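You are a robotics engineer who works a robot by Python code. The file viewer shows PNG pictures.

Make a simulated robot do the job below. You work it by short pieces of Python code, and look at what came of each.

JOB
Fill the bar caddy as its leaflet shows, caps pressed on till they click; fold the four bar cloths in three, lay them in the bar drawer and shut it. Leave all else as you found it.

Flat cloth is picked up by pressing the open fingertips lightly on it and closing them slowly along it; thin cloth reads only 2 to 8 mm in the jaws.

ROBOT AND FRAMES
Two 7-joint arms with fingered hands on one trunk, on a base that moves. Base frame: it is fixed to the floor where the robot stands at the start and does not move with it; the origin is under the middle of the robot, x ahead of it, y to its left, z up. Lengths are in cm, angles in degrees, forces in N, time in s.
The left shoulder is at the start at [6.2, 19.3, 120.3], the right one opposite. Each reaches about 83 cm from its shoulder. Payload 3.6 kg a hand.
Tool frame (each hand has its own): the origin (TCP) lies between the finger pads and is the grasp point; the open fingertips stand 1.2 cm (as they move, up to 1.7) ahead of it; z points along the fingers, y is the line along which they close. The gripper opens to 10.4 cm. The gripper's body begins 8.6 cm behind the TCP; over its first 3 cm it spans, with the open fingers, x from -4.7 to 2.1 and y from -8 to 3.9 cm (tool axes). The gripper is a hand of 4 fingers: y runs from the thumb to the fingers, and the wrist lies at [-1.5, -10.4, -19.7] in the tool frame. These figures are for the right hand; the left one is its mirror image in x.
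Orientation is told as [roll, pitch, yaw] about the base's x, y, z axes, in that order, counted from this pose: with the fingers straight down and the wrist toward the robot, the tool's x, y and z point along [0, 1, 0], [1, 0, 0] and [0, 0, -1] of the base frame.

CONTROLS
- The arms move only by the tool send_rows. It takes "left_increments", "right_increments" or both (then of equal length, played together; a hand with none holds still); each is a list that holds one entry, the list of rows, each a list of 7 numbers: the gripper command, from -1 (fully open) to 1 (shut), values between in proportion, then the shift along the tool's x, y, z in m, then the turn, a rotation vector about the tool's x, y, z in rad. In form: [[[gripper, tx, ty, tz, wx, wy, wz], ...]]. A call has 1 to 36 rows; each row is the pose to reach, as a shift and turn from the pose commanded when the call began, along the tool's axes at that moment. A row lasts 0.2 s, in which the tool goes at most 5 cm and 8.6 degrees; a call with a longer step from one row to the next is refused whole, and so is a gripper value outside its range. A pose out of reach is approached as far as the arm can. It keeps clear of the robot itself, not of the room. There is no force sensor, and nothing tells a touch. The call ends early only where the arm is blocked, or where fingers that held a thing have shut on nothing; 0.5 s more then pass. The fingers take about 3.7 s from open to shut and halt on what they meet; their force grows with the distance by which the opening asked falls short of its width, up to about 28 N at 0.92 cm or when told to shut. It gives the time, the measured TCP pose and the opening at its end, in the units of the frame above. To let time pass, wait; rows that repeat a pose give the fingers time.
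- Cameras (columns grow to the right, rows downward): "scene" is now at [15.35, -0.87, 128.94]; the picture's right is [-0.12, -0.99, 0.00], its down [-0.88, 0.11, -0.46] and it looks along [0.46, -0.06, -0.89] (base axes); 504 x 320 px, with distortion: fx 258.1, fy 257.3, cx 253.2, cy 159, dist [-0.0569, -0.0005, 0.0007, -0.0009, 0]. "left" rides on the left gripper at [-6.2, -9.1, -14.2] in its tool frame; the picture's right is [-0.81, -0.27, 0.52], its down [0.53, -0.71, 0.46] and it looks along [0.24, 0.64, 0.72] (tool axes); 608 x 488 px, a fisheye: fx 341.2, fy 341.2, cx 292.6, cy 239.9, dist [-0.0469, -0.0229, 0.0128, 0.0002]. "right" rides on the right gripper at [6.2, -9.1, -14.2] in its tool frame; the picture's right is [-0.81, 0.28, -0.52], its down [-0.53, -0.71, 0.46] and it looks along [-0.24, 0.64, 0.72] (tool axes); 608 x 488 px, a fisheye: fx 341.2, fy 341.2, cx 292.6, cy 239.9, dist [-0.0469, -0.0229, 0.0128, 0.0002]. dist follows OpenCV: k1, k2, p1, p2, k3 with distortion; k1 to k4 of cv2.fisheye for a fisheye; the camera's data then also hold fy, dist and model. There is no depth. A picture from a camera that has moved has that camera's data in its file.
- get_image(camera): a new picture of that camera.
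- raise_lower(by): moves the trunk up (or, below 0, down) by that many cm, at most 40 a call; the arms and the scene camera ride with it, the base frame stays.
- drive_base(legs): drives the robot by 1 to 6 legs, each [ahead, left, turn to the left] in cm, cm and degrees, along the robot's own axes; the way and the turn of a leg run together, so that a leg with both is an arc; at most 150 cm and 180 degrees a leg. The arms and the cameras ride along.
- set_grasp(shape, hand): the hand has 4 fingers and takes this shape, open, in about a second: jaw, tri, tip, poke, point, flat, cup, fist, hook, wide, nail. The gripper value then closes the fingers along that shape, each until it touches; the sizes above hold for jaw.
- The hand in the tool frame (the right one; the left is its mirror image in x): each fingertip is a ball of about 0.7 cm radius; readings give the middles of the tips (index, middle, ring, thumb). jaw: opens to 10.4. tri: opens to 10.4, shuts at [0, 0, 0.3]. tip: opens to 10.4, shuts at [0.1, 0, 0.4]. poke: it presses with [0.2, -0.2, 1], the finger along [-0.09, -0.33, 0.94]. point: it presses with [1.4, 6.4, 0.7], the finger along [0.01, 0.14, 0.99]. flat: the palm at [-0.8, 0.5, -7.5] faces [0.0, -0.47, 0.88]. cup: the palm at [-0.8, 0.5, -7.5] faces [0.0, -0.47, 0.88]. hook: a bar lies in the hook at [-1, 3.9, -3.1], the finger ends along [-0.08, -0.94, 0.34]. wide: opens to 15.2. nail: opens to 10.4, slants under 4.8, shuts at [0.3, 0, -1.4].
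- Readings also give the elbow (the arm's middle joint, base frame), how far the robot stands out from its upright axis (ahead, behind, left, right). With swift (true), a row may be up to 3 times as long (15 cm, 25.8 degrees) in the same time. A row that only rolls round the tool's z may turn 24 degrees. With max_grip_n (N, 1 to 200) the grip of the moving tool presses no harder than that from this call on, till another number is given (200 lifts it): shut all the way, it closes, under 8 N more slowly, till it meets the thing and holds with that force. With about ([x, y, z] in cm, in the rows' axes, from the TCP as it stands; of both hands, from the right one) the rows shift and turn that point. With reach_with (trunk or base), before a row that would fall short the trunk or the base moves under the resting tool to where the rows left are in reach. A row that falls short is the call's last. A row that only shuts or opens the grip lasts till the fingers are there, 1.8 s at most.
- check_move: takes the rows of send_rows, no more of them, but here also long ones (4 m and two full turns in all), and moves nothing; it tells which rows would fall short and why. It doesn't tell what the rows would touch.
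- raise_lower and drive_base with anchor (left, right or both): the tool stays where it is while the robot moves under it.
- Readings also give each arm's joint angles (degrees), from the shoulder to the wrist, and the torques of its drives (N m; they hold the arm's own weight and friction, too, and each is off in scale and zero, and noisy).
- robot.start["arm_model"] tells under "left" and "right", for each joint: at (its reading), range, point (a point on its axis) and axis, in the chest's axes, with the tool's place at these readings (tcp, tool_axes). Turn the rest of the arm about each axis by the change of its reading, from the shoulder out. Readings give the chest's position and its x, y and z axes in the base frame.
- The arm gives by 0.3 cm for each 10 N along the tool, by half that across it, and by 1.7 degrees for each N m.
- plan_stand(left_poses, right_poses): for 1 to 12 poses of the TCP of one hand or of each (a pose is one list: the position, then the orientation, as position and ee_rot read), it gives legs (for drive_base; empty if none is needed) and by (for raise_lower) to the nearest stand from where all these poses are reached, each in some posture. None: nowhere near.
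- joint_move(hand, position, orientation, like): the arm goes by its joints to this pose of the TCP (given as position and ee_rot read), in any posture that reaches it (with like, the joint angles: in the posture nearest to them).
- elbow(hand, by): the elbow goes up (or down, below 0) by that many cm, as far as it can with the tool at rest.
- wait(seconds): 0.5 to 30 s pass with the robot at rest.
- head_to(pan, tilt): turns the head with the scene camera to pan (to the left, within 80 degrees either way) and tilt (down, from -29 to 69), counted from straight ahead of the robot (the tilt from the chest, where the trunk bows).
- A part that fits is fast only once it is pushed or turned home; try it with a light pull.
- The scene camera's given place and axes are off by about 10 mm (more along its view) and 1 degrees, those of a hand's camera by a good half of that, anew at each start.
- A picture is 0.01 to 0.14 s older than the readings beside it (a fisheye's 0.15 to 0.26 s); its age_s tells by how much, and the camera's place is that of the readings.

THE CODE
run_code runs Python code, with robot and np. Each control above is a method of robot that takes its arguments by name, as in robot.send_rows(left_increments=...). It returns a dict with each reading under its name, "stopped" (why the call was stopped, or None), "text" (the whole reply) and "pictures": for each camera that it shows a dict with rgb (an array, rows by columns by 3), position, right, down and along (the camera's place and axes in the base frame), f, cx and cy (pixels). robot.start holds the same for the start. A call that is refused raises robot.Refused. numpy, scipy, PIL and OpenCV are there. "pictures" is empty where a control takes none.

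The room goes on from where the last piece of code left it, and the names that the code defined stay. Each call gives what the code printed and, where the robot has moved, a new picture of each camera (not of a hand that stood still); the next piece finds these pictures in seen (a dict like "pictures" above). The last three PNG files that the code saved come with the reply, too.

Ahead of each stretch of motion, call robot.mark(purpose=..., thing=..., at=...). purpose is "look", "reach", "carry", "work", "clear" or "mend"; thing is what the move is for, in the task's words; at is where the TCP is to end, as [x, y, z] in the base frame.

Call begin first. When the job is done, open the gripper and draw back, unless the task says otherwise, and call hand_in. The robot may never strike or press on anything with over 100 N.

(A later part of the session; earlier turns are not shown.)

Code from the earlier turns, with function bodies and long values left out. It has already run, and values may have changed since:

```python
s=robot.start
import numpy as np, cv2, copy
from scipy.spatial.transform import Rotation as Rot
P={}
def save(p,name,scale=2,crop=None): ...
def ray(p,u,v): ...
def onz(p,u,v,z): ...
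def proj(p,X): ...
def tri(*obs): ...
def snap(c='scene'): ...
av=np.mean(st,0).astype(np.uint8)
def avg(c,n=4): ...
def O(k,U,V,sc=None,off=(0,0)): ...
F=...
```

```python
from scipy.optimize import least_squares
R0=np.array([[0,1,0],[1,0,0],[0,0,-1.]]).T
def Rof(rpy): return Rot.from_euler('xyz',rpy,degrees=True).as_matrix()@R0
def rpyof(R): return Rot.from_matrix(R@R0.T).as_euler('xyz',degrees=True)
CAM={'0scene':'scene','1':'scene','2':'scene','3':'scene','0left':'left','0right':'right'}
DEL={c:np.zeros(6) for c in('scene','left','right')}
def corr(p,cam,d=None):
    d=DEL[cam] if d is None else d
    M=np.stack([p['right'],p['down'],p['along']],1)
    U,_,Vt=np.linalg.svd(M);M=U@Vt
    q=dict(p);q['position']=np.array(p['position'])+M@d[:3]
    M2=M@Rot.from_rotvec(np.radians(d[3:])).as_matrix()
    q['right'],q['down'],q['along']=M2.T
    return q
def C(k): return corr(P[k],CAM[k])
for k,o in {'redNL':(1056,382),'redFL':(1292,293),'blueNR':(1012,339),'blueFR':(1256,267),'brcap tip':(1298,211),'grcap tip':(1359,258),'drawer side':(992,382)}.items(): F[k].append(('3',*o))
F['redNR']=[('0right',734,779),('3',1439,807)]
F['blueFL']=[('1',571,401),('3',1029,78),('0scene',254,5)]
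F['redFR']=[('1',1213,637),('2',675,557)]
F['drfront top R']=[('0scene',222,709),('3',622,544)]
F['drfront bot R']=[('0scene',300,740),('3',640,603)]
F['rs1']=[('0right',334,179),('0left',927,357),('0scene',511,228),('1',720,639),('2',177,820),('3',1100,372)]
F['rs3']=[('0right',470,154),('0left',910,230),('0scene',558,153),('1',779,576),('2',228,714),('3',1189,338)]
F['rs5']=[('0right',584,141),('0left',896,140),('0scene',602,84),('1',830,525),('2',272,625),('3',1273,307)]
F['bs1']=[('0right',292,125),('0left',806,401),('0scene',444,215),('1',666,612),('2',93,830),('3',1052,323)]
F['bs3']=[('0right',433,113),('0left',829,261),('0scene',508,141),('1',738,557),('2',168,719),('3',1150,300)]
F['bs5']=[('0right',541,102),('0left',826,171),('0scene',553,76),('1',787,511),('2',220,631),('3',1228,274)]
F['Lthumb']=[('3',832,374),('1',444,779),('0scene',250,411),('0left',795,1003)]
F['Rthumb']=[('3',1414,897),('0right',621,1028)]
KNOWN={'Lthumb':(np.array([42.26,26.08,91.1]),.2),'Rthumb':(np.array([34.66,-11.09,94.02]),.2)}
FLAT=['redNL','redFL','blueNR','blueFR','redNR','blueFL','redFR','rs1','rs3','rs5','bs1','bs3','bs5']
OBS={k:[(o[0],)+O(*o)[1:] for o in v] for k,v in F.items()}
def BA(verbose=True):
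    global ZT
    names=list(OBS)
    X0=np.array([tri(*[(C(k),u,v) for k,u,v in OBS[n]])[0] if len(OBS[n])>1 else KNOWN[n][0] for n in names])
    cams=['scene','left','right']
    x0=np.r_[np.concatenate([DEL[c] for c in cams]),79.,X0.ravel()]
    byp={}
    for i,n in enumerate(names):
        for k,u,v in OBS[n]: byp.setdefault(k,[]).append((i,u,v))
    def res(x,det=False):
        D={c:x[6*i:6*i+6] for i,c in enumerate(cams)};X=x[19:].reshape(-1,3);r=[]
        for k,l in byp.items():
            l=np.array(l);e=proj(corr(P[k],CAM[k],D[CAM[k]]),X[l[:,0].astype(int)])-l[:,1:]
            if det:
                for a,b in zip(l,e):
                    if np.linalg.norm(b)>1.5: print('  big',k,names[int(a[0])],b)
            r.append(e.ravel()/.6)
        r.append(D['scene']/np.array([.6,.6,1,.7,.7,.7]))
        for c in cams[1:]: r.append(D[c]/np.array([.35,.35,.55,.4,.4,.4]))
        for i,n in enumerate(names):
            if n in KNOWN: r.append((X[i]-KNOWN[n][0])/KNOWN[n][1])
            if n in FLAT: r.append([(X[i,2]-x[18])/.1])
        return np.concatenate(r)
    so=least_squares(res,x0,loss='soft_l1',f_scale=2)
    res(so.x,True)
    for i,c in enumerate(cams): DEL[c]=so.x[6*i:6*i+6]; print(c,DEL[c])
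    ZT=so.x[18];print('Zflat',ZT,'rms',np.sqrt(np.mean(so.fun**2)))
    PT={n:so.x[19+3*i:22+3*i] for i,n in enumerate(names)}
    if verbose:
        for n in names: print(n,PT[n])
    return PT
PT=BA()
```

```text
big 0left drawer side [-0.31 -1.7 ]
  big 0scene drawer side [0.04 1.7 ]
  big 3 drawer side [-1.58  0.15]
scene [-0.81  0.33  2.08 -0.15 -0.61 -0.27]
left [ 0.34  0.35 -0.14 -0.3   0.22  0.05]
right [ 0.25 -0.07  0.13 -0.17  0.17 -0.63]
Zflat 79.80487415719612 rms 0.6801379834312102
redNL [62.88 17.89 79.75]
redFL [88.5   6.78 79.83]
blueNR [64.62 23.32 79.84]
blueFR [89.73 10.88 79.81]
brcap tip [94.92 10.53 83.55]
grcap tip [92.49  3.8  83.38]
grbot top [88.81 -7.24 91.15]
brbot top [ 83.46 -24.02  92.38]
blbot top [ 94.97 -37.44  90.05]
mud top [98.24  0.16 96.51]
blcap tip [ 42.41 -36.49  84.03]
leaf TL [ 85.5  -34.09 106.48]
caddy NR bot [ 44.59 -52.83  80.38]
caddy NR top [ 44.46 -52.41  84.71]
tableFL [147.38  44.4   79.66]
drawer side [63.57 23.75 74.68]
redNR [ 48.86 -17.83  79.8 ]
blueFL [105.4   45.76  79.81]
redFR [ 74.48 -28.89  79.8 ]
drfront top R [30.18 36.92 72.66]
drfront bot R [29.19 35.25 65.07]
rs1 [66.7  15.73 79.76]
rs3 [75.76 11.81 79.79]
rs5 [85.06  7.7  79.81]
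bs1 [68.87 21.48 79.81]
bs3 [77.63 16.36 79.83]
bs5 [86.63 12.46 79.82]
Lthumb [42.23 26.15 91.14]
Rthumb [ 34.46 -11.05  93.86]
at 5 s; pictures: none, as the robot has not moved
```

```python
e=[onz(*O(C(k),U,V),79.6) for k,U,V in [('1',301,480),('2',1305,743),('2',0,918),('2',1000,792),('1',667,290)]]
print(np.array(e))
d=e[0]-e[1];TH=np.degrees(np.arctan2(d[1],d[0]))-90;print(TH,np.linalg.norm(d))
def ortho(p,z,ar,br,res=8,th=None,grid=5):
    # table frame: a ahead, b left ; picture up=+a, left=+b
    th=np.radians(TH if th is None else th)
    A=np.arange(ar[1],ar[0],-1/res);B=np.arange(br[1],br[0],-1/res)
    AA,BB=np.meshgrid(A,B,indexing='ij')
    X=np.stack([AA*np.cos(th)-BB*np.sin(th),AA*np.sin(th)+BB*np.cos(th),np.full_like(AA,z)],-1).reshape(-1,3)
    Xc=X-p['position'];c=np.stack([Xc@p['right'],Xc@p['down'],Xc@p['along']],1)
    if p['model']=='fisheye': uv=proj(p,X);bad=c[:,2]<0.2*np.linalg.norm(c,axis=1)
    else:
        x=c[:,0]/c[:,2];y=c[:,1]/c[:,2];r2=x*x+y*y;k=p['dist'];f=1+k[0]*r2+k[1]*r2**2
        uv=np.stack([p['cx']+p['f']*(x*f+2*k[2]*x*y+k[3]*(r2+2*x*x)),p['cy']+p['fy']*(y*f+k[2]*(r2+2*y*y)+2*k[3]*x*y)],1);bad=(c[:,2]<=0)|(r2>2.2)
    uv[bad]=-10
    uv=uv.reshape(len(A),len(B),2).astype(np.float32)
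    im=cv2.remap(p['rgb'],uv[...,0],uv[...,1],cv2.INTER_CUBIC)
    if grid:
        ov=im.copy()
        for a in range(int(np.ceil(ar[0]/grid))*grid,int(ar[1])+1,grid):
            y=int(round((ar[1]-a)*res));cv2.line(ov,(0,y),(len(B),y),(255,255,255),1)
        for b in range(int(np.ceil(br[0]/grid))*grid,int(br[1])+1,grid):
            x=int(round((br[1]-b)*res));cv2.line(ov,(x,0),(x,len(A)),(255,255,255),1)
        im=cv2.addWeighted(im,.8,ov,.2,0)
        for a in range(int(np.ceil(ar[0]/grid))*grid,int(ar[1])+1,grid):
            y=int(round((ar[1]-a)*res));cv2.putText(im,str(a),(2,y-2),0,.45,(255,255,0),1)
        for b in range(int(np.ceil(br[0]/grid))*grid,int(br[1])+1,grid):
            x=int(round((br[1]-b)*res));cv2.putText(im,str(b),(x+2,12),0,.45,(0,255,255),1)
    return im
def W(a,b,z=0):
    t=np.radians(TH);return np.array([a*np.cos(t)-b*np.sin(t),a*np.sin(t)+b*np.cos(t),z])
def T(X):
    t=np.radians(TH);return np.array([X[0]*np.cos(t)+X[1]*np.sin(t),-X[0]*np.sin(t)+X[1]*np.cos(t),X[2]])
for n in PT: print(n,T(PT[n]))
print([T(x) for x in e])
save(ortho(C('1'),79.7,(40,125),(-65,110),grid=10),'a',1)
save(ortho(C('2'),79.7,(40,125),(-65,110),grid=10),'b',1)
save(ortho(C('0left'),74,(0,70),(20,110),grid=10),'c',1)
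```

```text
[[ 81.96  70.45  79.6 ]
 [ 27.19 -61.91  79.6 ]
 [ 64.37  27.28  79.6 ]
 [ 37.56 -37.83  79.6 ]
 [147.37  44.26  79.6 ]]
-22.480101530535066 143.24975194060366
redNL [51.26 40.57 79.75]
redFL [79.19 40.1  79.83]
blueNR [50.79 46.26 79.84]
blueFR [78.75 44.36 79.81]
brcap tip [83.68 46.03 83.55]
grcap tip [84.01 38.88 83.38]
grbot top [84.83 27.27 91.15]
brbot top [86.3   9.72 92.38]
blbot top [102.07   1.72  90.05]
mud top [90.71 37.71 96.51]
blcap tip [ 53.14 -17.5   84.03]
leaf TL [ 92.04   1.19 106.48]
caddy NR bot [ 61.41 -31.76  80.38]
caddy NR top [ 61.13 -31.43  84.71]
tableFL [119.2   97.37  79.66]
drawer side [49.66 46.25 74.68]
redNR [51.96  2.21 79.8 ]
blueFL [79.9  82.59 79.81]
redFR [79.87  1.79 79.8 ]
drfront top R [13.77 45.65 72.66]
drfront bot R [13.5  43.74 65.07]
rs1 [55.61 40.04 79.76]
rs3 [65.49 39.88 79.79]
rs5 [75.66 39.64 79.81]
bs1 [55.42 46.18 79.81]
bs3 [65.48 44.8  79.83]
bs5 [75.28 44.63 79.82]
Lthumb [29.03 40.31 91.14]
Rthumb [36.07  2.96 93.86]
[array([48.79, 96.43, 79.6 ]), array([ 48.79, -46.81,  79.6 ]), array([49.05, 49.82, 79.6 ]), array([ 49.17, -20.59,  79.6 ]), array([119.25,  97.25,  79.6 ])]
at 5 s; pictures: a.png, b.png, c.png
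```

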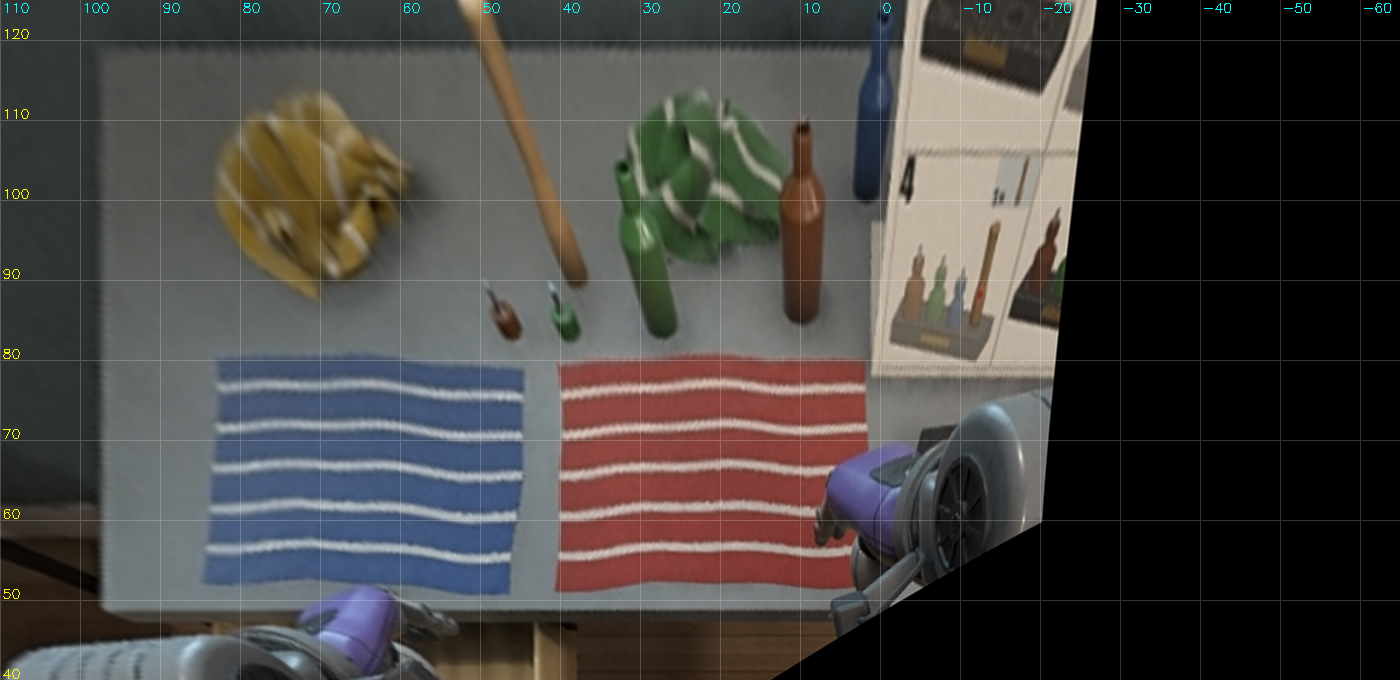

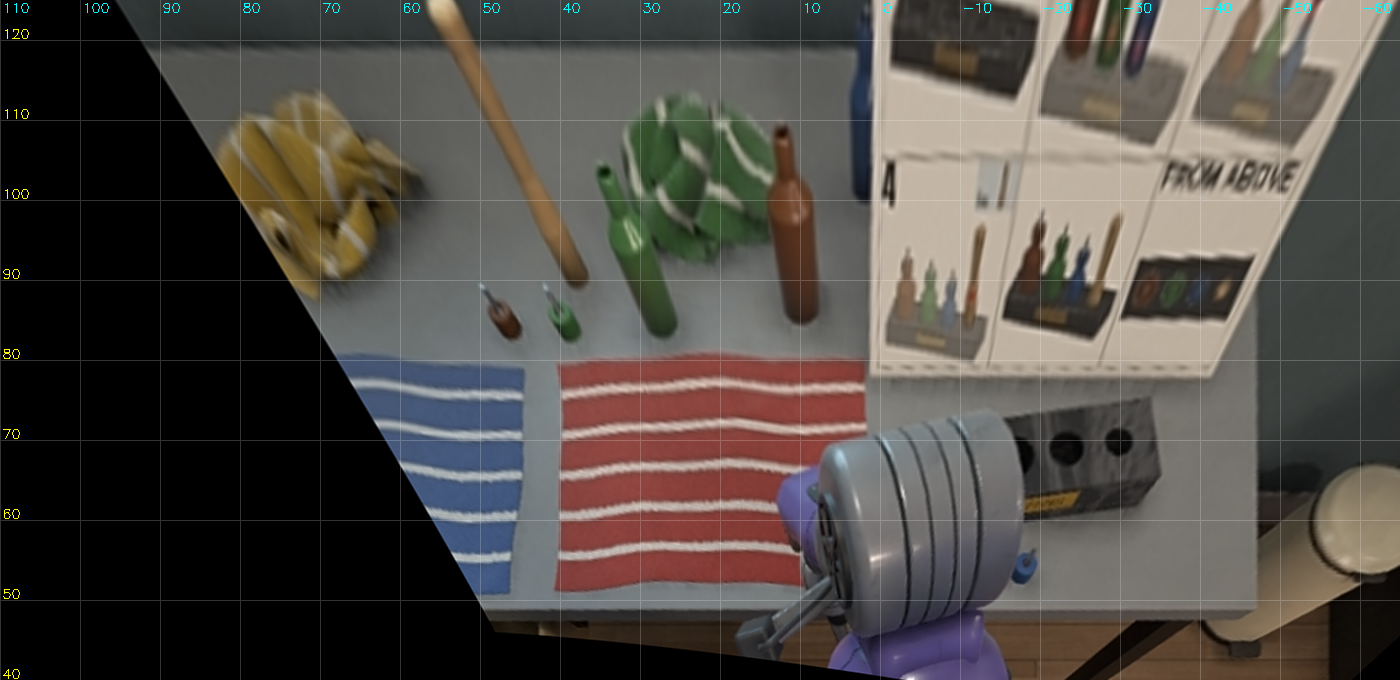

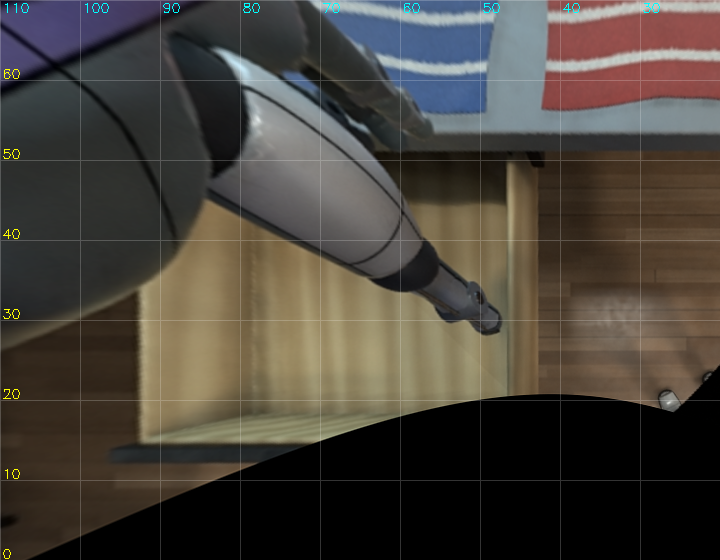

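```python
AM=s['arm_model']
def chain(h,q):
    m=AM[h];R=np.eye(3);t=np.zeros(3);pts=[];axs=[]
    for i in range(7):
        p=np.array(m['point'][i]);a=np.array(m['axis'][i]);a=a/np.linalg.norm(a)
        pts.append(R@p+t);axs.append(R@a)
        Ri=Rot.from_rotvec(a*np.radians(q[i]-m['at'][i])).as_matrix()
        t=R@(p-Ri@p)+t;R=R@Ri
    return R@np.array(m['tcp'])+t,R@np.array(m['tool_axes']).T,np.array(pts),np.array(axs)
def ik(h,pos,R,chest,q0=None,elb=None):
    cp,cR=chest;m=AM[h];rg=np.array(m['range'])
    p=cR.T@(pos-cp);Rt=cR.T@R
    q0=np.array([40,25,0,90,0,-70,0.]) if q0 is None else np.array(q0,float)
    q=np.clip(q0,rg[:,0]+1,rg[:,1]-1)
    for it in range(80):
        P_,R_,pts,axs=chain(h,q)
        e=np.r_[p-P_,20*Rot.from_matrix(Rt@R_.T).as_rotvec()]
        J=np.r_[np.cross(axs,P_-pts).T,20*axs.T]
        if np.linalg.norm(e)<.02 and it>25:break
        fr=np.ones(7)
        for k in range(2):
            Jf=J*fr
            Ji=Jf.T@np.linalg.inv(Jf@Jf.T+1.0*np.eye(6))
            dq=Ji@e+(np.eye(7)-Ji@Jf)@(np.radians(q0-q)*fr*(.1 if it<25 else 0))
            qn=q+np.degrees(dq);fr=fr*((qn>rg[:,0])&(qn<rg[:,1]))
        dq=np.degrees(dq);dq*=min(1,15/np.abs(dq).max());q=np.clip(q+dq,rg[:,0],rg[:,1])
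    return q,np.linalg.norm(e),pts@cR.T+cp
def Rz(d): return Rot.from_euler('z',d,degrees=True).as_matrix()
def Ry(d): return Rot.from_euler('y',d,degrees=True).as_matrix()
def Rx(d): return Rot.from_euler('x',d,degrees=True).as_matrix()
def RT(yaw=0,pitch=0,roll=0):
    "tool orientation in the table frame; pitch<0 leans the fingers forward"
    return Rz(yaw)@Ry(pitch)@Rx(roll)@R0
def chestT(a,b,hd=0,dz=0):
    return np.array([a,b,0])+Rz(hd)@np.array([4.43,0,121.13+dz]),Rz(hd)@np.array(s['chest axes']).T
def poseW(p,R): return list(np.round(W(*p),2))+list(np.round(rpyof(Rz(TH)@R),2))
for k,U,V in [('0right',75,1082),('0right',218,1172),('0scene',680,930),('0scene',850,908)]: print(onz(*O(C(k),U,V),4))
print(rpyof(Rof([10,20,30])))
# caddy holes
for U,V in [(1006,590),(945,604),(885,617)]: print('hole',T(onz(*O(C('2'),U,V),84.3)))
for U,V in [(1019,549),(1076,617),(925,652),(860,584)]: print('top',T(onz(*O(C('2'),U,V),84.3)))
for L,Rr in [([poseW((84.8,27.3,86),RT(0)),poseW((84,46,81),RT(0)),poseW((90.7,37.7,92),RT(0)),poseW((65,-14,87),RT(-20)),poseW((67,-28,93),RT(-45))],[poseW((86.3,9.7,86),RT(20)),poseW((64,-7,87),RT(0)),poseW((53,-17.5,81),RT(0))]),
  ([poseW((102,1.7,86),RT(-60,0,35))],[poseW((86.3,9.7,86),RT(20))])]:
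    r=robot.plan_stand(left_poses=L,right_poses=Rr);print(r['text'])
```

```text
[ 9.09 11.07  4.  ]
[ 9.37 -8.56  4.  ]
[10.27 12.7   4.  ]
[ 10.32 -11.28   4.  ]
[10. 20. 30.]
hole [ 65.29 -27.    84.3 ]
hole [ 64.5  -21.03  84.3 ]
hole [ 63.82 -15.44  84.3 ]
top [ 70.41 -30.52  84.3 ]
top [ 61.13 -31.61  84.3 ]
top [ 59.48 -17.54  84.3 ]
top [ 68.14 -14.39  84.3 ]
legs: None
by: None
legs: [[37.5, -30.0, 0.0]]
by: 0.0
at 5 s; pictures: scene
```

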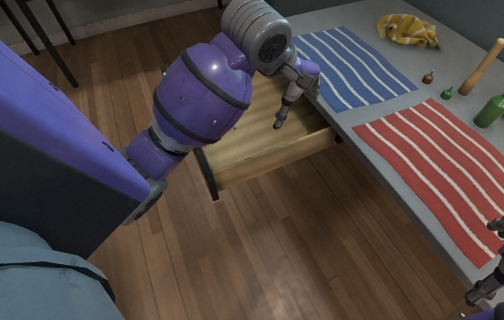

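```python
def test(base,lst,dz=0):
    ch=chestT(*base,dz=dz)
    for nm,h,p,R in lst:
        best=None
        for q0 in ([40,25,0,90,0,-70,0],[60,10,-30,60,0,-50,0],[50,50,0,60,40,-50,0],[60,10,30,60,0,-50,0]):
            q,e,pts=ik(h,np.array(p,float),R,ch,q0)
            if best is None or e<best[1]-.05: best=(q,e,pts)
            if e<.05:break
        q,e,pts=best
        print(f'{nm:14s}{h[0]} err{e:5.1f}',q.round(0),'elb',pts[3].round(0),'wr',pts[5].round(0))
lst=[('brown','right',(86.3,9.7,86.5),RT(0)),('brown30','right',(86.3,9.7,86.5),RT(25)),('brownL','left',(86.3,9.7,86.5),RT(-20)),('hole1','right',(63,-9.5,87.5),RT(8)),('hole1L','left',(63,-9.5,87.5),RT(-20)),
('green','left',(84.8,27.3,86),RT(0)),('hole2','left',(63.8,-15.4,87),RT(-20)),
('blue a','left',(102,1.7,85.5),RT(0,0,-35)),('blue b','left',(102,1.7,85.5),RT(-90,0,35)),('blue c','left',(102,1.7,85.5),RT(-90,0,50)),('blue d','left',(102,1.7,85.5),RT(-30)),('blue e','left',(102,1.7,85.5),RT(-30,-25)),
('hole3 a','left',(64.5,-21,86.5),RT(0,0,-35)),('hole3 b','left',(64.5,-21,86.5),RT(-90,0,35)),('hole3 d','left',(64.5,-21,86.5),RT(-30)),
('brcap','left',(83.7,46,81),RT(20)),('mud','left',(90.7,37.7,93),RT(0)),('hole4','left',(65.3,-27,94),RT(-45)),('blcap','right',(53,-17.5,81),RT(0)),('cap3','right',(64.5,-21,92),RT(0)),('cap1','left',(63,-9.5,94),RT(-30))]
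test((32,2,0),lst)
# how the trunk bows with its height: ask, nothing moves
print(robot.check_move(left_increments=[[[-1,0,.25,.1,0,0,0]]])['text'])
print(robot.check_move(left_increments=[[[-1,0,.32,.1,0,0,0]]])['text'])
```

```text
brown         r err  0.0 [ 50. -20. -27.  87. -23. -85.  26.] elb [53. -5. 95.] wr [ 76.   8. 106.]
brown30       r err  0.0 [ 52. -13. -26.  89.  -1. -82.   4.] elb [54. -9. 95.] wr [ 77.   4. 106.]
brownL        l err  0.0 [ 48.   4. -16. 104.  12. -87.  -0.] elb [53. 23. 93.] wr [ 77.  15. 106.]
hole1         r err 19.8 [  74.   20.  -61.   90.   48. -110.   46.] elb [ 62. -25. 101.] wr [ 80.  -3. 105.]
hole1L        l err  0.0 [ 21. -12. -54. 125. -29. -97.  19.] elb [38. 13. 90.] wr [ 54.  -5. 107.]
green         l err  0.0 [ 40.  16.   1. 109.  16. -87.   4.] elb [49. 30. 92.] wr [ 74.  29. 106.]
hole2         l err  0.0 [ 24. -19. -57. 113. -32. -94.  23.] elb [39.  9. 92.] wr [ 55. -10. 107.]
blue a        l err  0.0 [ 72. -10.   4.  48.  21. -55.   6.] elb [ 63.  16. 101.] wr [ 92.  14. 101.]
blue b        l err  0.0 [ 74.  -4. -14.  48.  42. -59. -96.] elb [ 64.  18. 102.] wr [ 92.  12. 103.]
blue c        l err  0.0 [ 66.   4. -27.  61.  49. -44. -97.] elb [61. 22. 98.] wr [88. 12. 99.]
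blue d        l err  0.0 [ 83. -11.  -8.  35.  12. -58. -19.] elb [ 66.  15. 106.] wr [ 94.   8. 105.]
blue e        l err  0.0 [ 62.  -3. -15.  62.  28. -40. -23.] elb [59. 19. 97.] wr [87. 12. 99.]
hole3 a       l err  0.0 [  7. -22. -47. 112. -26. -64.  44.] elb [31.  7. 93.] wr [ 54.  -8. 102.]
hole3 b       l err  0.0 [ 40.  -7. -69. 110.  -4. -75. -29.] elb [47. 15. 91.] wr [ 54. -11. 104.]
hole3 d       l err  0.0 [ 30. -23. -58. 102. -24. -89.  21.] elb [42.  7. 93.] wr [ 56. -14. 106.]
brcap         l err  0.0 [ 37.  25.  17.  91.  18. -73.   4.] elb [47. 35. 93.] wr [ 73.  44. 101.]
mud           l err  0.0 [ 57.  25.   7.  91.  25. -89.  -6.] elb [56. 35. 98.] wr [ 80.  39. 113.]
hole4         l err  0.0 [ 64. -23. -68.  94.  11. -95.  35.] elb [ 57.   7. 100.] wr [ 59. -19. 114.]
blcap         r err 20.2 [ -19.   -8.   33.   90.  121.  -60. -112.] elb [ 18. -15.  96.] wr [ 32. -30.  76.]
cap3          r err 19.6 [  52.   30.    2.   90.   53. -115.    3.] elb [ 53. -33.  98.] wr [ 80. -35. 109.]
cap1          l err  0.0 [  45.   -6.  -60.  132.   -6. -115.   29.] elb [50. 15. 92.] wr [ 55.  -3. 114.]
every row is in reach
left fingertips at the last pose, as now bent (base frame): [[79.0, 25.5, 81.0], [79.1, 27.2, 80.9], [79.2, 28.9, 81.3], [67.3, 26.1, 81.1]]
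left hand would fall short: row 1 (row 1: the arm is stretched; short by 6.7 cm and 0.0 degrees; the last pose is in reach with the trunk moved by -20.0 cm; with reach_with the robot looks for a place from which the rows are in reach)
left fingertips at the last pose, as now bent (base frame): [[86.0, 25.5, 81.0], [86.1, 27.2, 80.9], [86.2, 28.9, 81.3], [74.3, 26.1, 81.1]]
at 5 s; pictures: scene
```

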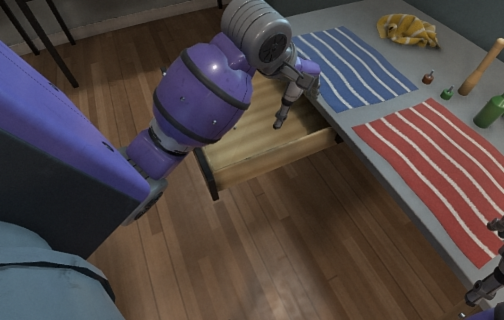

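```python
S=dict(s); CMD={'left':None,'right':None}; GR={'left':-1.,'right':-1.}; LOG=[]
def upd(r):
    for k,v in r.items():
        if k!='pictures': S[k]=v
    if r.get('stopped'): print('STOPPED:',r['stopped'])
    return r
def cur(h): return T(np.array(S[h+'_position'],float)), Rz(-TH)@Rof(S[h+'_ee_rot'])
def chest_now(): return T(np.array(S['chest position'])),Rz(-TH)@np.array(S['chest axes']).T
def g_of(gap): return float(np.clip(1-2*gap/10.4,-1,1))
def st(hs=('left','right')):
    for h in hs:
        p,R=cur(h);e=Rot.from_matrix(R@R0.T).as_euler('ZYX',degrees=True)
        print(h,p,'ypr',e.round(1),'gap',S[h+'_finger_gap'],'q',np.round(S[h+'_joint angles']),'elb',T(S[h+'_elbow']).round(0))
def sample(h,wps,v=20.,w=36.,sm=0.5,start=None):
    p0,Rr=start if start else (CMD[h] if CMD[h] is not None else cur(h))
    K=[(np.array(p0,float),Rr,GR[h])];ts=[0.]
    for wp in wps:
        p=K[-1][0] if wp[0] is None else np.array(wp[0],float)
        R=K[-1][1] if len(wp)<2 or wp[1] is None else wp[1]
        g=K[-1][2] if len(wp)<3 or wp[2] is None else g_of(wp[2])
        vv=wp[3] if len(wp)>3 and wp[3] else v
        ang=np.degrees(Rot.from_matrix(K[-1][1].T@R).magnitude())
        dt=max(np.linalg.norm(p-K[-1][0])/vv,ang/w,abs(g-K[-1][2])*5.2/2.8,0.02)
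        if len(wp)>4: dt=max(dt,wp[4])
        K.append((p,R,g));ts.append(ts[-1]+dt)
    ts=np.array(ts);n=max(1,int(np.ceil((ts[-1]+sm)/0.2-1e-6)))
    tt=np.arange(1,n+1)*(ts[-1]+sm)/n
    Q=np.array([Rot.from_matrix(k[1]).as_quat() for k in K])
    for i in range(1,len(Q)):
        if Q[i]@Q[i-1]<0:Q[i]*=-1
    from scipy.spatial.transform import Slerp
    sl=Slerp(ts,Rot.from_quat(Q));Pp=np.array([k[0] for k in K]);G=[k[2] for k in K]
    out=[]
    for t in tt:
        u=np.clip(t-np.linspace(0,sm,9),0,ts[-1])
        out.append((np.array([np.interp(u,ts,Pp[:,i]).mean() for i in range(3)]),sl(u).mean().as_matrix(),float(np.interp(u,ts,G).mean())))
    out[-1]=K[-1]
    return (p0,Rr),out
def rows_of(b,seq):
    return [[float(np.clip(g,-1,1))]+[float(x) for x in b[1].T@(p-b[0])/100]+[float(x) for x in Rot.from_matrix(b[1].T@R).as_rotvec()] for p,R,g in seq]
def play(B,SEQ,contact=False,check=False,**kw):
    n=max(len(x) for x in SEQ.values())
    for h in SEQ: SEQ[h]=SEQ[h]+[SEQ[h][-1]]*(n-len(SEQ[h]))
    if check:
        ix=np.unique(np.linspace(0,n-1,min(n,36)).round().astype(int))
        t=robot.check_move(**{h+'_increments':[rows_of(B[h],[SEQ[h][i] for i in ix])] for h in SEQ})['text']
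        t='\n'.join(l for l in t.split('\n') if 'fingertips at' not in l);print(n,'rows:',t);return 'every row is in reach' in t
    nc=int(np.ceil(n/36));cuts=np.linspace(0,n,nc+1).round().astype(int)
    for i0,i1 in zip(cuts[:-1],cuts[1:]):
        r=upd(robot.send_rows(**{h+'_increments':[rows_of(B[h],SEQ[h][i0:i1])] for h in SEQ},**kw));LOG.append(r['text'])
        for h in SEQ: B[h]=SEQ[h][i1-1][:2];GR[h]=SEQ[h][i1-1][2]
        ex=[l for l in r['text'].split('\n') if not l.startswith(('t:','left_','right_','trunk tr','robot x','stands out','chest ','head pan'))]
        if ex: print(ex)
        if r['stopped']:
            for h in SEQ: CMD[h]=None
            return False
    for h in SEQ:
        CMD[h]=B[h] if contact else None
        d=cur(h)[0]-B[h][0]
        if np.linalg.norm(d)>.25: print(h,'off by',d)
    return True
def go(left=None,right=None,v=20.,w=36.,sm=.5,contact=False,check=False,safe=True,**kw):
    B={};SEQ={}
    for h,wp in(('left',left),('right',right)):
        if wp is not None: B[h],SEQ[h]=sample(h,wp,v,w,sm)
    if check: return play(B,SEQ,check=True)
    if safe and not play(dict(B),dict(SEQ),check=True): raise RuntimeError('not in reach')
    ok=play(B,SEQ,contact,**kw);st(list(SEQ));return ok
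def mark(purpose,thing,p): robot.mark(purpose=purpose,thing=thing,at=[float(x) for x in np.round(W(*p),1)])
NP=[10]
POSE={}
def pic(c,n=4):
    k=f'{c[0]}{NP[0]}';NP[0]+=1
    P[k]=avg(c,n);CAM[k]=c;POSE[k]={h:cur(h) for h in('left','right')};return k
def baseT():
    x,y,hd=S['robot x, y, heading'];return T([x,y,0])[:2],hd-TH
for b in [(27,0,0),(29,2,0)]:
    print(b);test(b,[l for l in lst if l[0] in('brown','hole1','brownL','hole1L','blue b','blue c','hole3 b','brcap','mud','hole4','cap1','blcap')]+[('blcapL','left',(53,-17.5,81),RT(-45)),('cap3L','left',(64.5,-21,92),RT(-45)),('park','right',(58,-40,93),RT(25))])
```

```text
(27, 0, 0)
brown         r err  0.0 [ 61. -22. -23.  70. -22. -78.  29.] elb [52. -6. 99.] wr [ 76.   8. 106.]
brownL        l err  0.0 [ 55.   4. -13.  91.  14. -82.  -5.] elb [51. 21. 95.] wr [ 77.  15. 106.]
hole1         r err 16.4 [  73.   17.  -56.   90.   40. -108.   44.] elb [ 57. -26. 101.] wr [ 75.  -4. 106.]
hole1L        l err  0.0 [ 27. -11. -46. 123. -21. -96.  15.] elb [36. 11. 90.] wr [ 54.  -5. 107.]
blue b        l err  1.2 [  91.   -9.   17.   14.   26.  -50. -118.] elb [ 63.  15. 110.] wr [ 90.  12. 102.]
blue c        l err  0.0 [  77.   -5.   -8.   35.   50.  -44. -120.] elb [ 60.  16. 103.] wr [88. 12. 99.]
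hole3 b       l err  0.0 [ 44.  -5. -63. 107.   3. -73. -33.] elb [45. 14. 92.] wr [ 54. -11. 104.]
brcap         l err  0.0 [ 48.  26.  14.  76.  18. -68.   1.] elb [47. 34. 96.] wr [ 73.  44. 101.]
mud           l err  0.0 [ 68.  24.   6.  73.  24. -83. -12.] elb [ 55.  32. 101.] wr [ 80.  39. 113.]
hole4         l err  0.0 [ 62. -23. -58.  91.   8. -93.  23.] elb [51.  5. 99.] wr [ 59. -19. 114.]
blcap         r err 20.7 [ -0.   0.  35.  90.  89. -70. -73.] elb [ 22. -21.  91.] wr [ 42. -38.  78.]
cap1          l err  0.0 [  40.  -11.  -46.  128.   -8. -110.   13.] elb [43. 11. 92.] wr [ 55.  -3. 114.]
blcapL        l err  0.0 [ 17.  -8. -58. 116. -17. -81.   6.] elb [31. 12. 90.] wr [ 47.  -9. 101.]
cap3L         l err  0.0 [ 44. -22. -49. 105.  -4. -96.   6.] elb [44.  6. 94.] wr [ 58. -13. 112.]
park          r err  0.0 [  14.   27.   52.  127.   66. -107.  -33.] elb [ 30. -36.  94.] wr [ 49. -46. 113.]
(29, 2, 0)
brown         r err  0.0 [ 55. -20. -24.  79. -22. -82.  26.] elb [52. -5. 97.] wr [ 76.   8. 106.]
brownL        l err  0.0 [ 52.   3. -15.  96.  12. -84.  -2.] elb [52. 22. 94.] wr [ 77.  15. 106.]
hole1         r err 18.0 [  70.   20.  -50.   90.   44. -109.   38.] elb [ 58. -26. 100.] wr [ 78.  -6. 106.]
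hole1L        l err  0.0 [ 25. -13. -50. 122. -25. -96.  18.] elb [37. 12. 90.] wr [ 54.  -5. 107.]
blue b        l err  0.0 [  88.   -9.   -1.   20.   38.  -52. -111.] elb [ 64.  16. 109.] wr [ 92.  12. 103.]
blue c        l err  0.0 [  72.   -3.  -18.   47.   49.  -44. -109.] elb [ 60.  19. 101.] wr [88. 12. 99.]
hole3 b       l err  0.0 [ 43.  -8. -65. 106.  -0. -73. -31.] elb [46. 14. 92.] wr [ 54. -11. 104.]
brcap         l err  0.0 [ 43.  25.  14.  84.  17. -71.   4.] elb [47. 35. 94.] wr [ 73.  44. 101.]
mud           l err  0.0 [ 63.  24.   5.  82.  24. -86.  -8.] elb [ 55.  34. 100.] wr [ 80.  39. 113.]
hole4         l err  0.0 [ 66. -23. -65.  89.  12. -92.  32.] elb [ 54.   7. 100.] wr [ 59. -19. 114.]
blcap         r err 20.3 [ -8.  -2.  38.  90. 101. -67. -86.] elb [ 20. -18.  93.] wr [ 38. -36.  78.]
cap1          l err  0.0 [  40.  -12.  -51.  128.  -10. -111.   17.] elb [45. 13. 92.] wr [ 55.  -3. 114.]
blcapL        l err  0.0 [ 15. -10. -62. 113. -21. -80.   8.] elb [32. 13. 90.] wr [ 47.  -9. 101.]
cap3L         l err  0.0 [ 43. -23. -53. 104.  -6. -96.   9.] elb [46.  7. 94.] wr [ 58. -13. 112.]
park          r err  0.0 [  13.   27.   57.  126.   68. -109.  -37.] elb [ 31. -33.  94.] wr [ 49. -46. 113.]
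at 5 s; pictures: none, as the robot has not moved
```

```python
def rob2T(p,R):
    (a,b),hd=baseT();return np.array([a,b,0])+Rz(hd)@np.array(p,float),Rz(hd)@R
L=rob2T((47,17,98),RT(-15));Rr=rob2T((27,-39,90),RT(45))
mark('reach','brown bottle',(74,15,98))
go(left=[(*L,7.5)],right=[Rr])
r=upd(robot.drive_base(legs=[[26.2,-7.2,TH-0.1]]));print(r['text']);print(baseT());st()
```

```text
11 rows: right hand would fall short: row 2, 3, 4, 5, 6, 7, 8, 9, 10, 11 (row 2: joint 4, 6 at its end (1 is at the shoulder); short by 0.5 cm and 1.0 degrees; another posture of the arm reaches the last pose; with reach_with the robot looks for a place from which the rows are in reach)
Traceback (most recent call last):
  File "code13", line 5, in <module>
    go(left=[(*L,7.5)],right=[Rr])
    ~~^^^^^^^^^^^^^^^^^^^^^^^^^^^^
  File "code12", line 67, in go
    if safe and not play(dict(B),dict(SEQ),check=True): raise RuntimeError('not in reach')
                                                        ^^^^^^^^^^^^^^^^^^^^^^^^^^^^^^^^^^
RuntimeError: not in reach
at 5 s; pictures: scene
```

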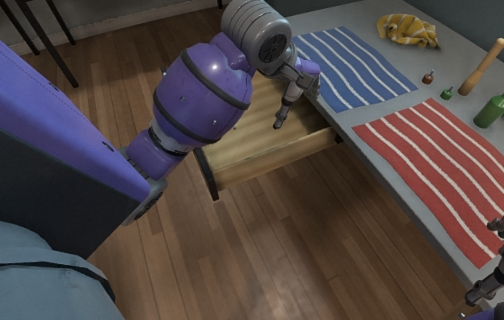

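```python
mark('reach','brown bottle',(74,15,98))
Rr=rob2T((28,-39,90),RT(45))
go(left=[(*L,7.5)],right=[rob2T((41,-24,92),RT(15)),rob2T((36,-34,91),RT(32)),Rr])
r=upd(robot.drive_base(legs=[[26.2,-7.2,TH-0.1]]));print(r['text']);print(baseT());st()
r=upd(robot.head_to(pan=0,tilt=50))
```

```text
11 rows: every row is in reach
["left joints allow a turn about the tool's z of: [210.0, -30.0]", "right joints allow a turn about the tool's z of: [60.0, -170.0]"]
left [37.05 33.78 98.  ] ypr [ 7.8  0.  -0.1] gap 7.37 q [  52.   28.  -13.  129.   34. -106.   19.] elb [ 7. 39. 97.]
right [ 40.99 -25.22  89.99] ypr [67.7 -0.3 -0.2] gap 10.37 q [ -2.  35.  49. 123.  81. -96. -50.] elb [ 12. -37.  98.]
t: 9.7
left_position: [74.19, -14.57, 98.0]
left_ee_rot: [-0.1, 0.0, -37.4]
left_finger_gap: 7.37
left_shape: jaw
left_fingertips: [[-0.63, 4.42, 0.39], [1.1, 4.43, 0.47], [2.73, 4.49, 0.01], [0.07, -4.51, 0.32]]
left_joint angles: [52.3, 27.8, -12.7, 128.6, 34.5, -106.1, 18.9]
left_joint torques: [12.73, 5.89, 5.63, 4.06, -0.09, 0.46, 0.02]
left_elbow: [56.8, 10.2, 96.8]
right_position: [35.15, -59.0, 89.99]
right_ee_rot: [0.1, 0.1, 22.6]
right_finger_gap: 10.37
right_shape: jaw
right_fingertips: [[0.54, 5.81, 0.27], [-1.1, 5.94, 0.41], [-2.82, 5.85, -0.02], [-0.01, -5.87, 0.2]]
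right_joint angles: [-1.5, 35.0, 49.2, 122.7, 81.3, -96.3, -49.4]
right_joint torques: [1.23, 9.6, 4.11, 3.72, 0.55, 0.36, -0.01]
right_elbow: [6.4, -47.0, 97.7]
trunk travel left (down, up): [-43.4, 10.2]
robot x, y, heading: [23.94, -12.35, -22.6]
stands out: [55.0, 26.0, 40.0, 54.0]
chest position: [28.21, -13.87, 121.12]
chest axes: [[0.8358, -0.3486, -0.4242], [0.385, 0.9229, 0.0001], [0.3915, -0.1634, 0.9056]]
head pan, tilt: [42.0, 55.0]
(array([26.84, -2.26]), np.float64(-0.11989846946493543))
left [74.12 14.9  98.  ] ypr [-14.9   0.   -0.1] gap 7.37 q [  52.   28.  -13.  129.   34. -106.   19.] elb [49. 31. 97.]
right [ 55.04 -41.08  89.99] ypr [45.1  0.1  0.1] gap 10.37 q [ -2.  35.  49. 123.  81. -96. -49.] elb [ 24. -41.  98.]
at 11 s; pictures: scene, right, left
```

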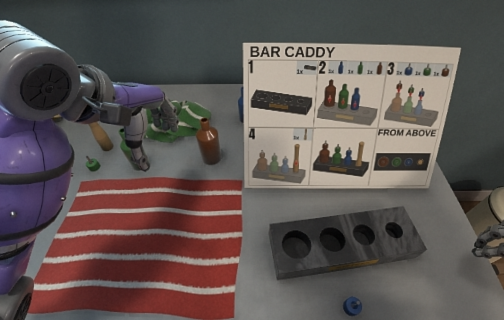

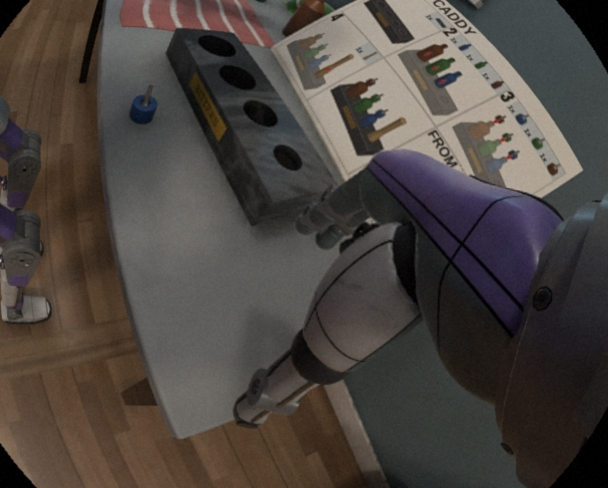

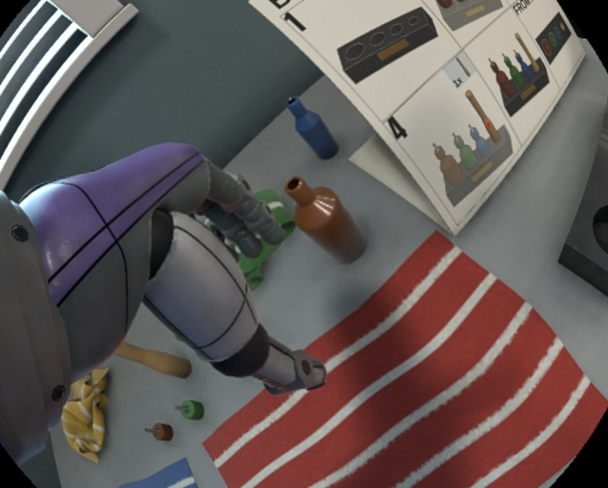

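```python
ks=[pic(c,6) for c in('scene','left','right')];print(ks)
def gam(a,g=.7): return (255*(a/255.)**g).astype(np.uint8)
save(gam(P[ks[0]]['rgb']),'a',3);save(gam(P[ks[1]]['rgb']),'b',2.5);save(gam(P[ks[2]]['rgb']),'c',2.5)
```

```text
['s10', 'l11', 'r12']
at 11 s; pictures: a.png, b.png, c.png
```

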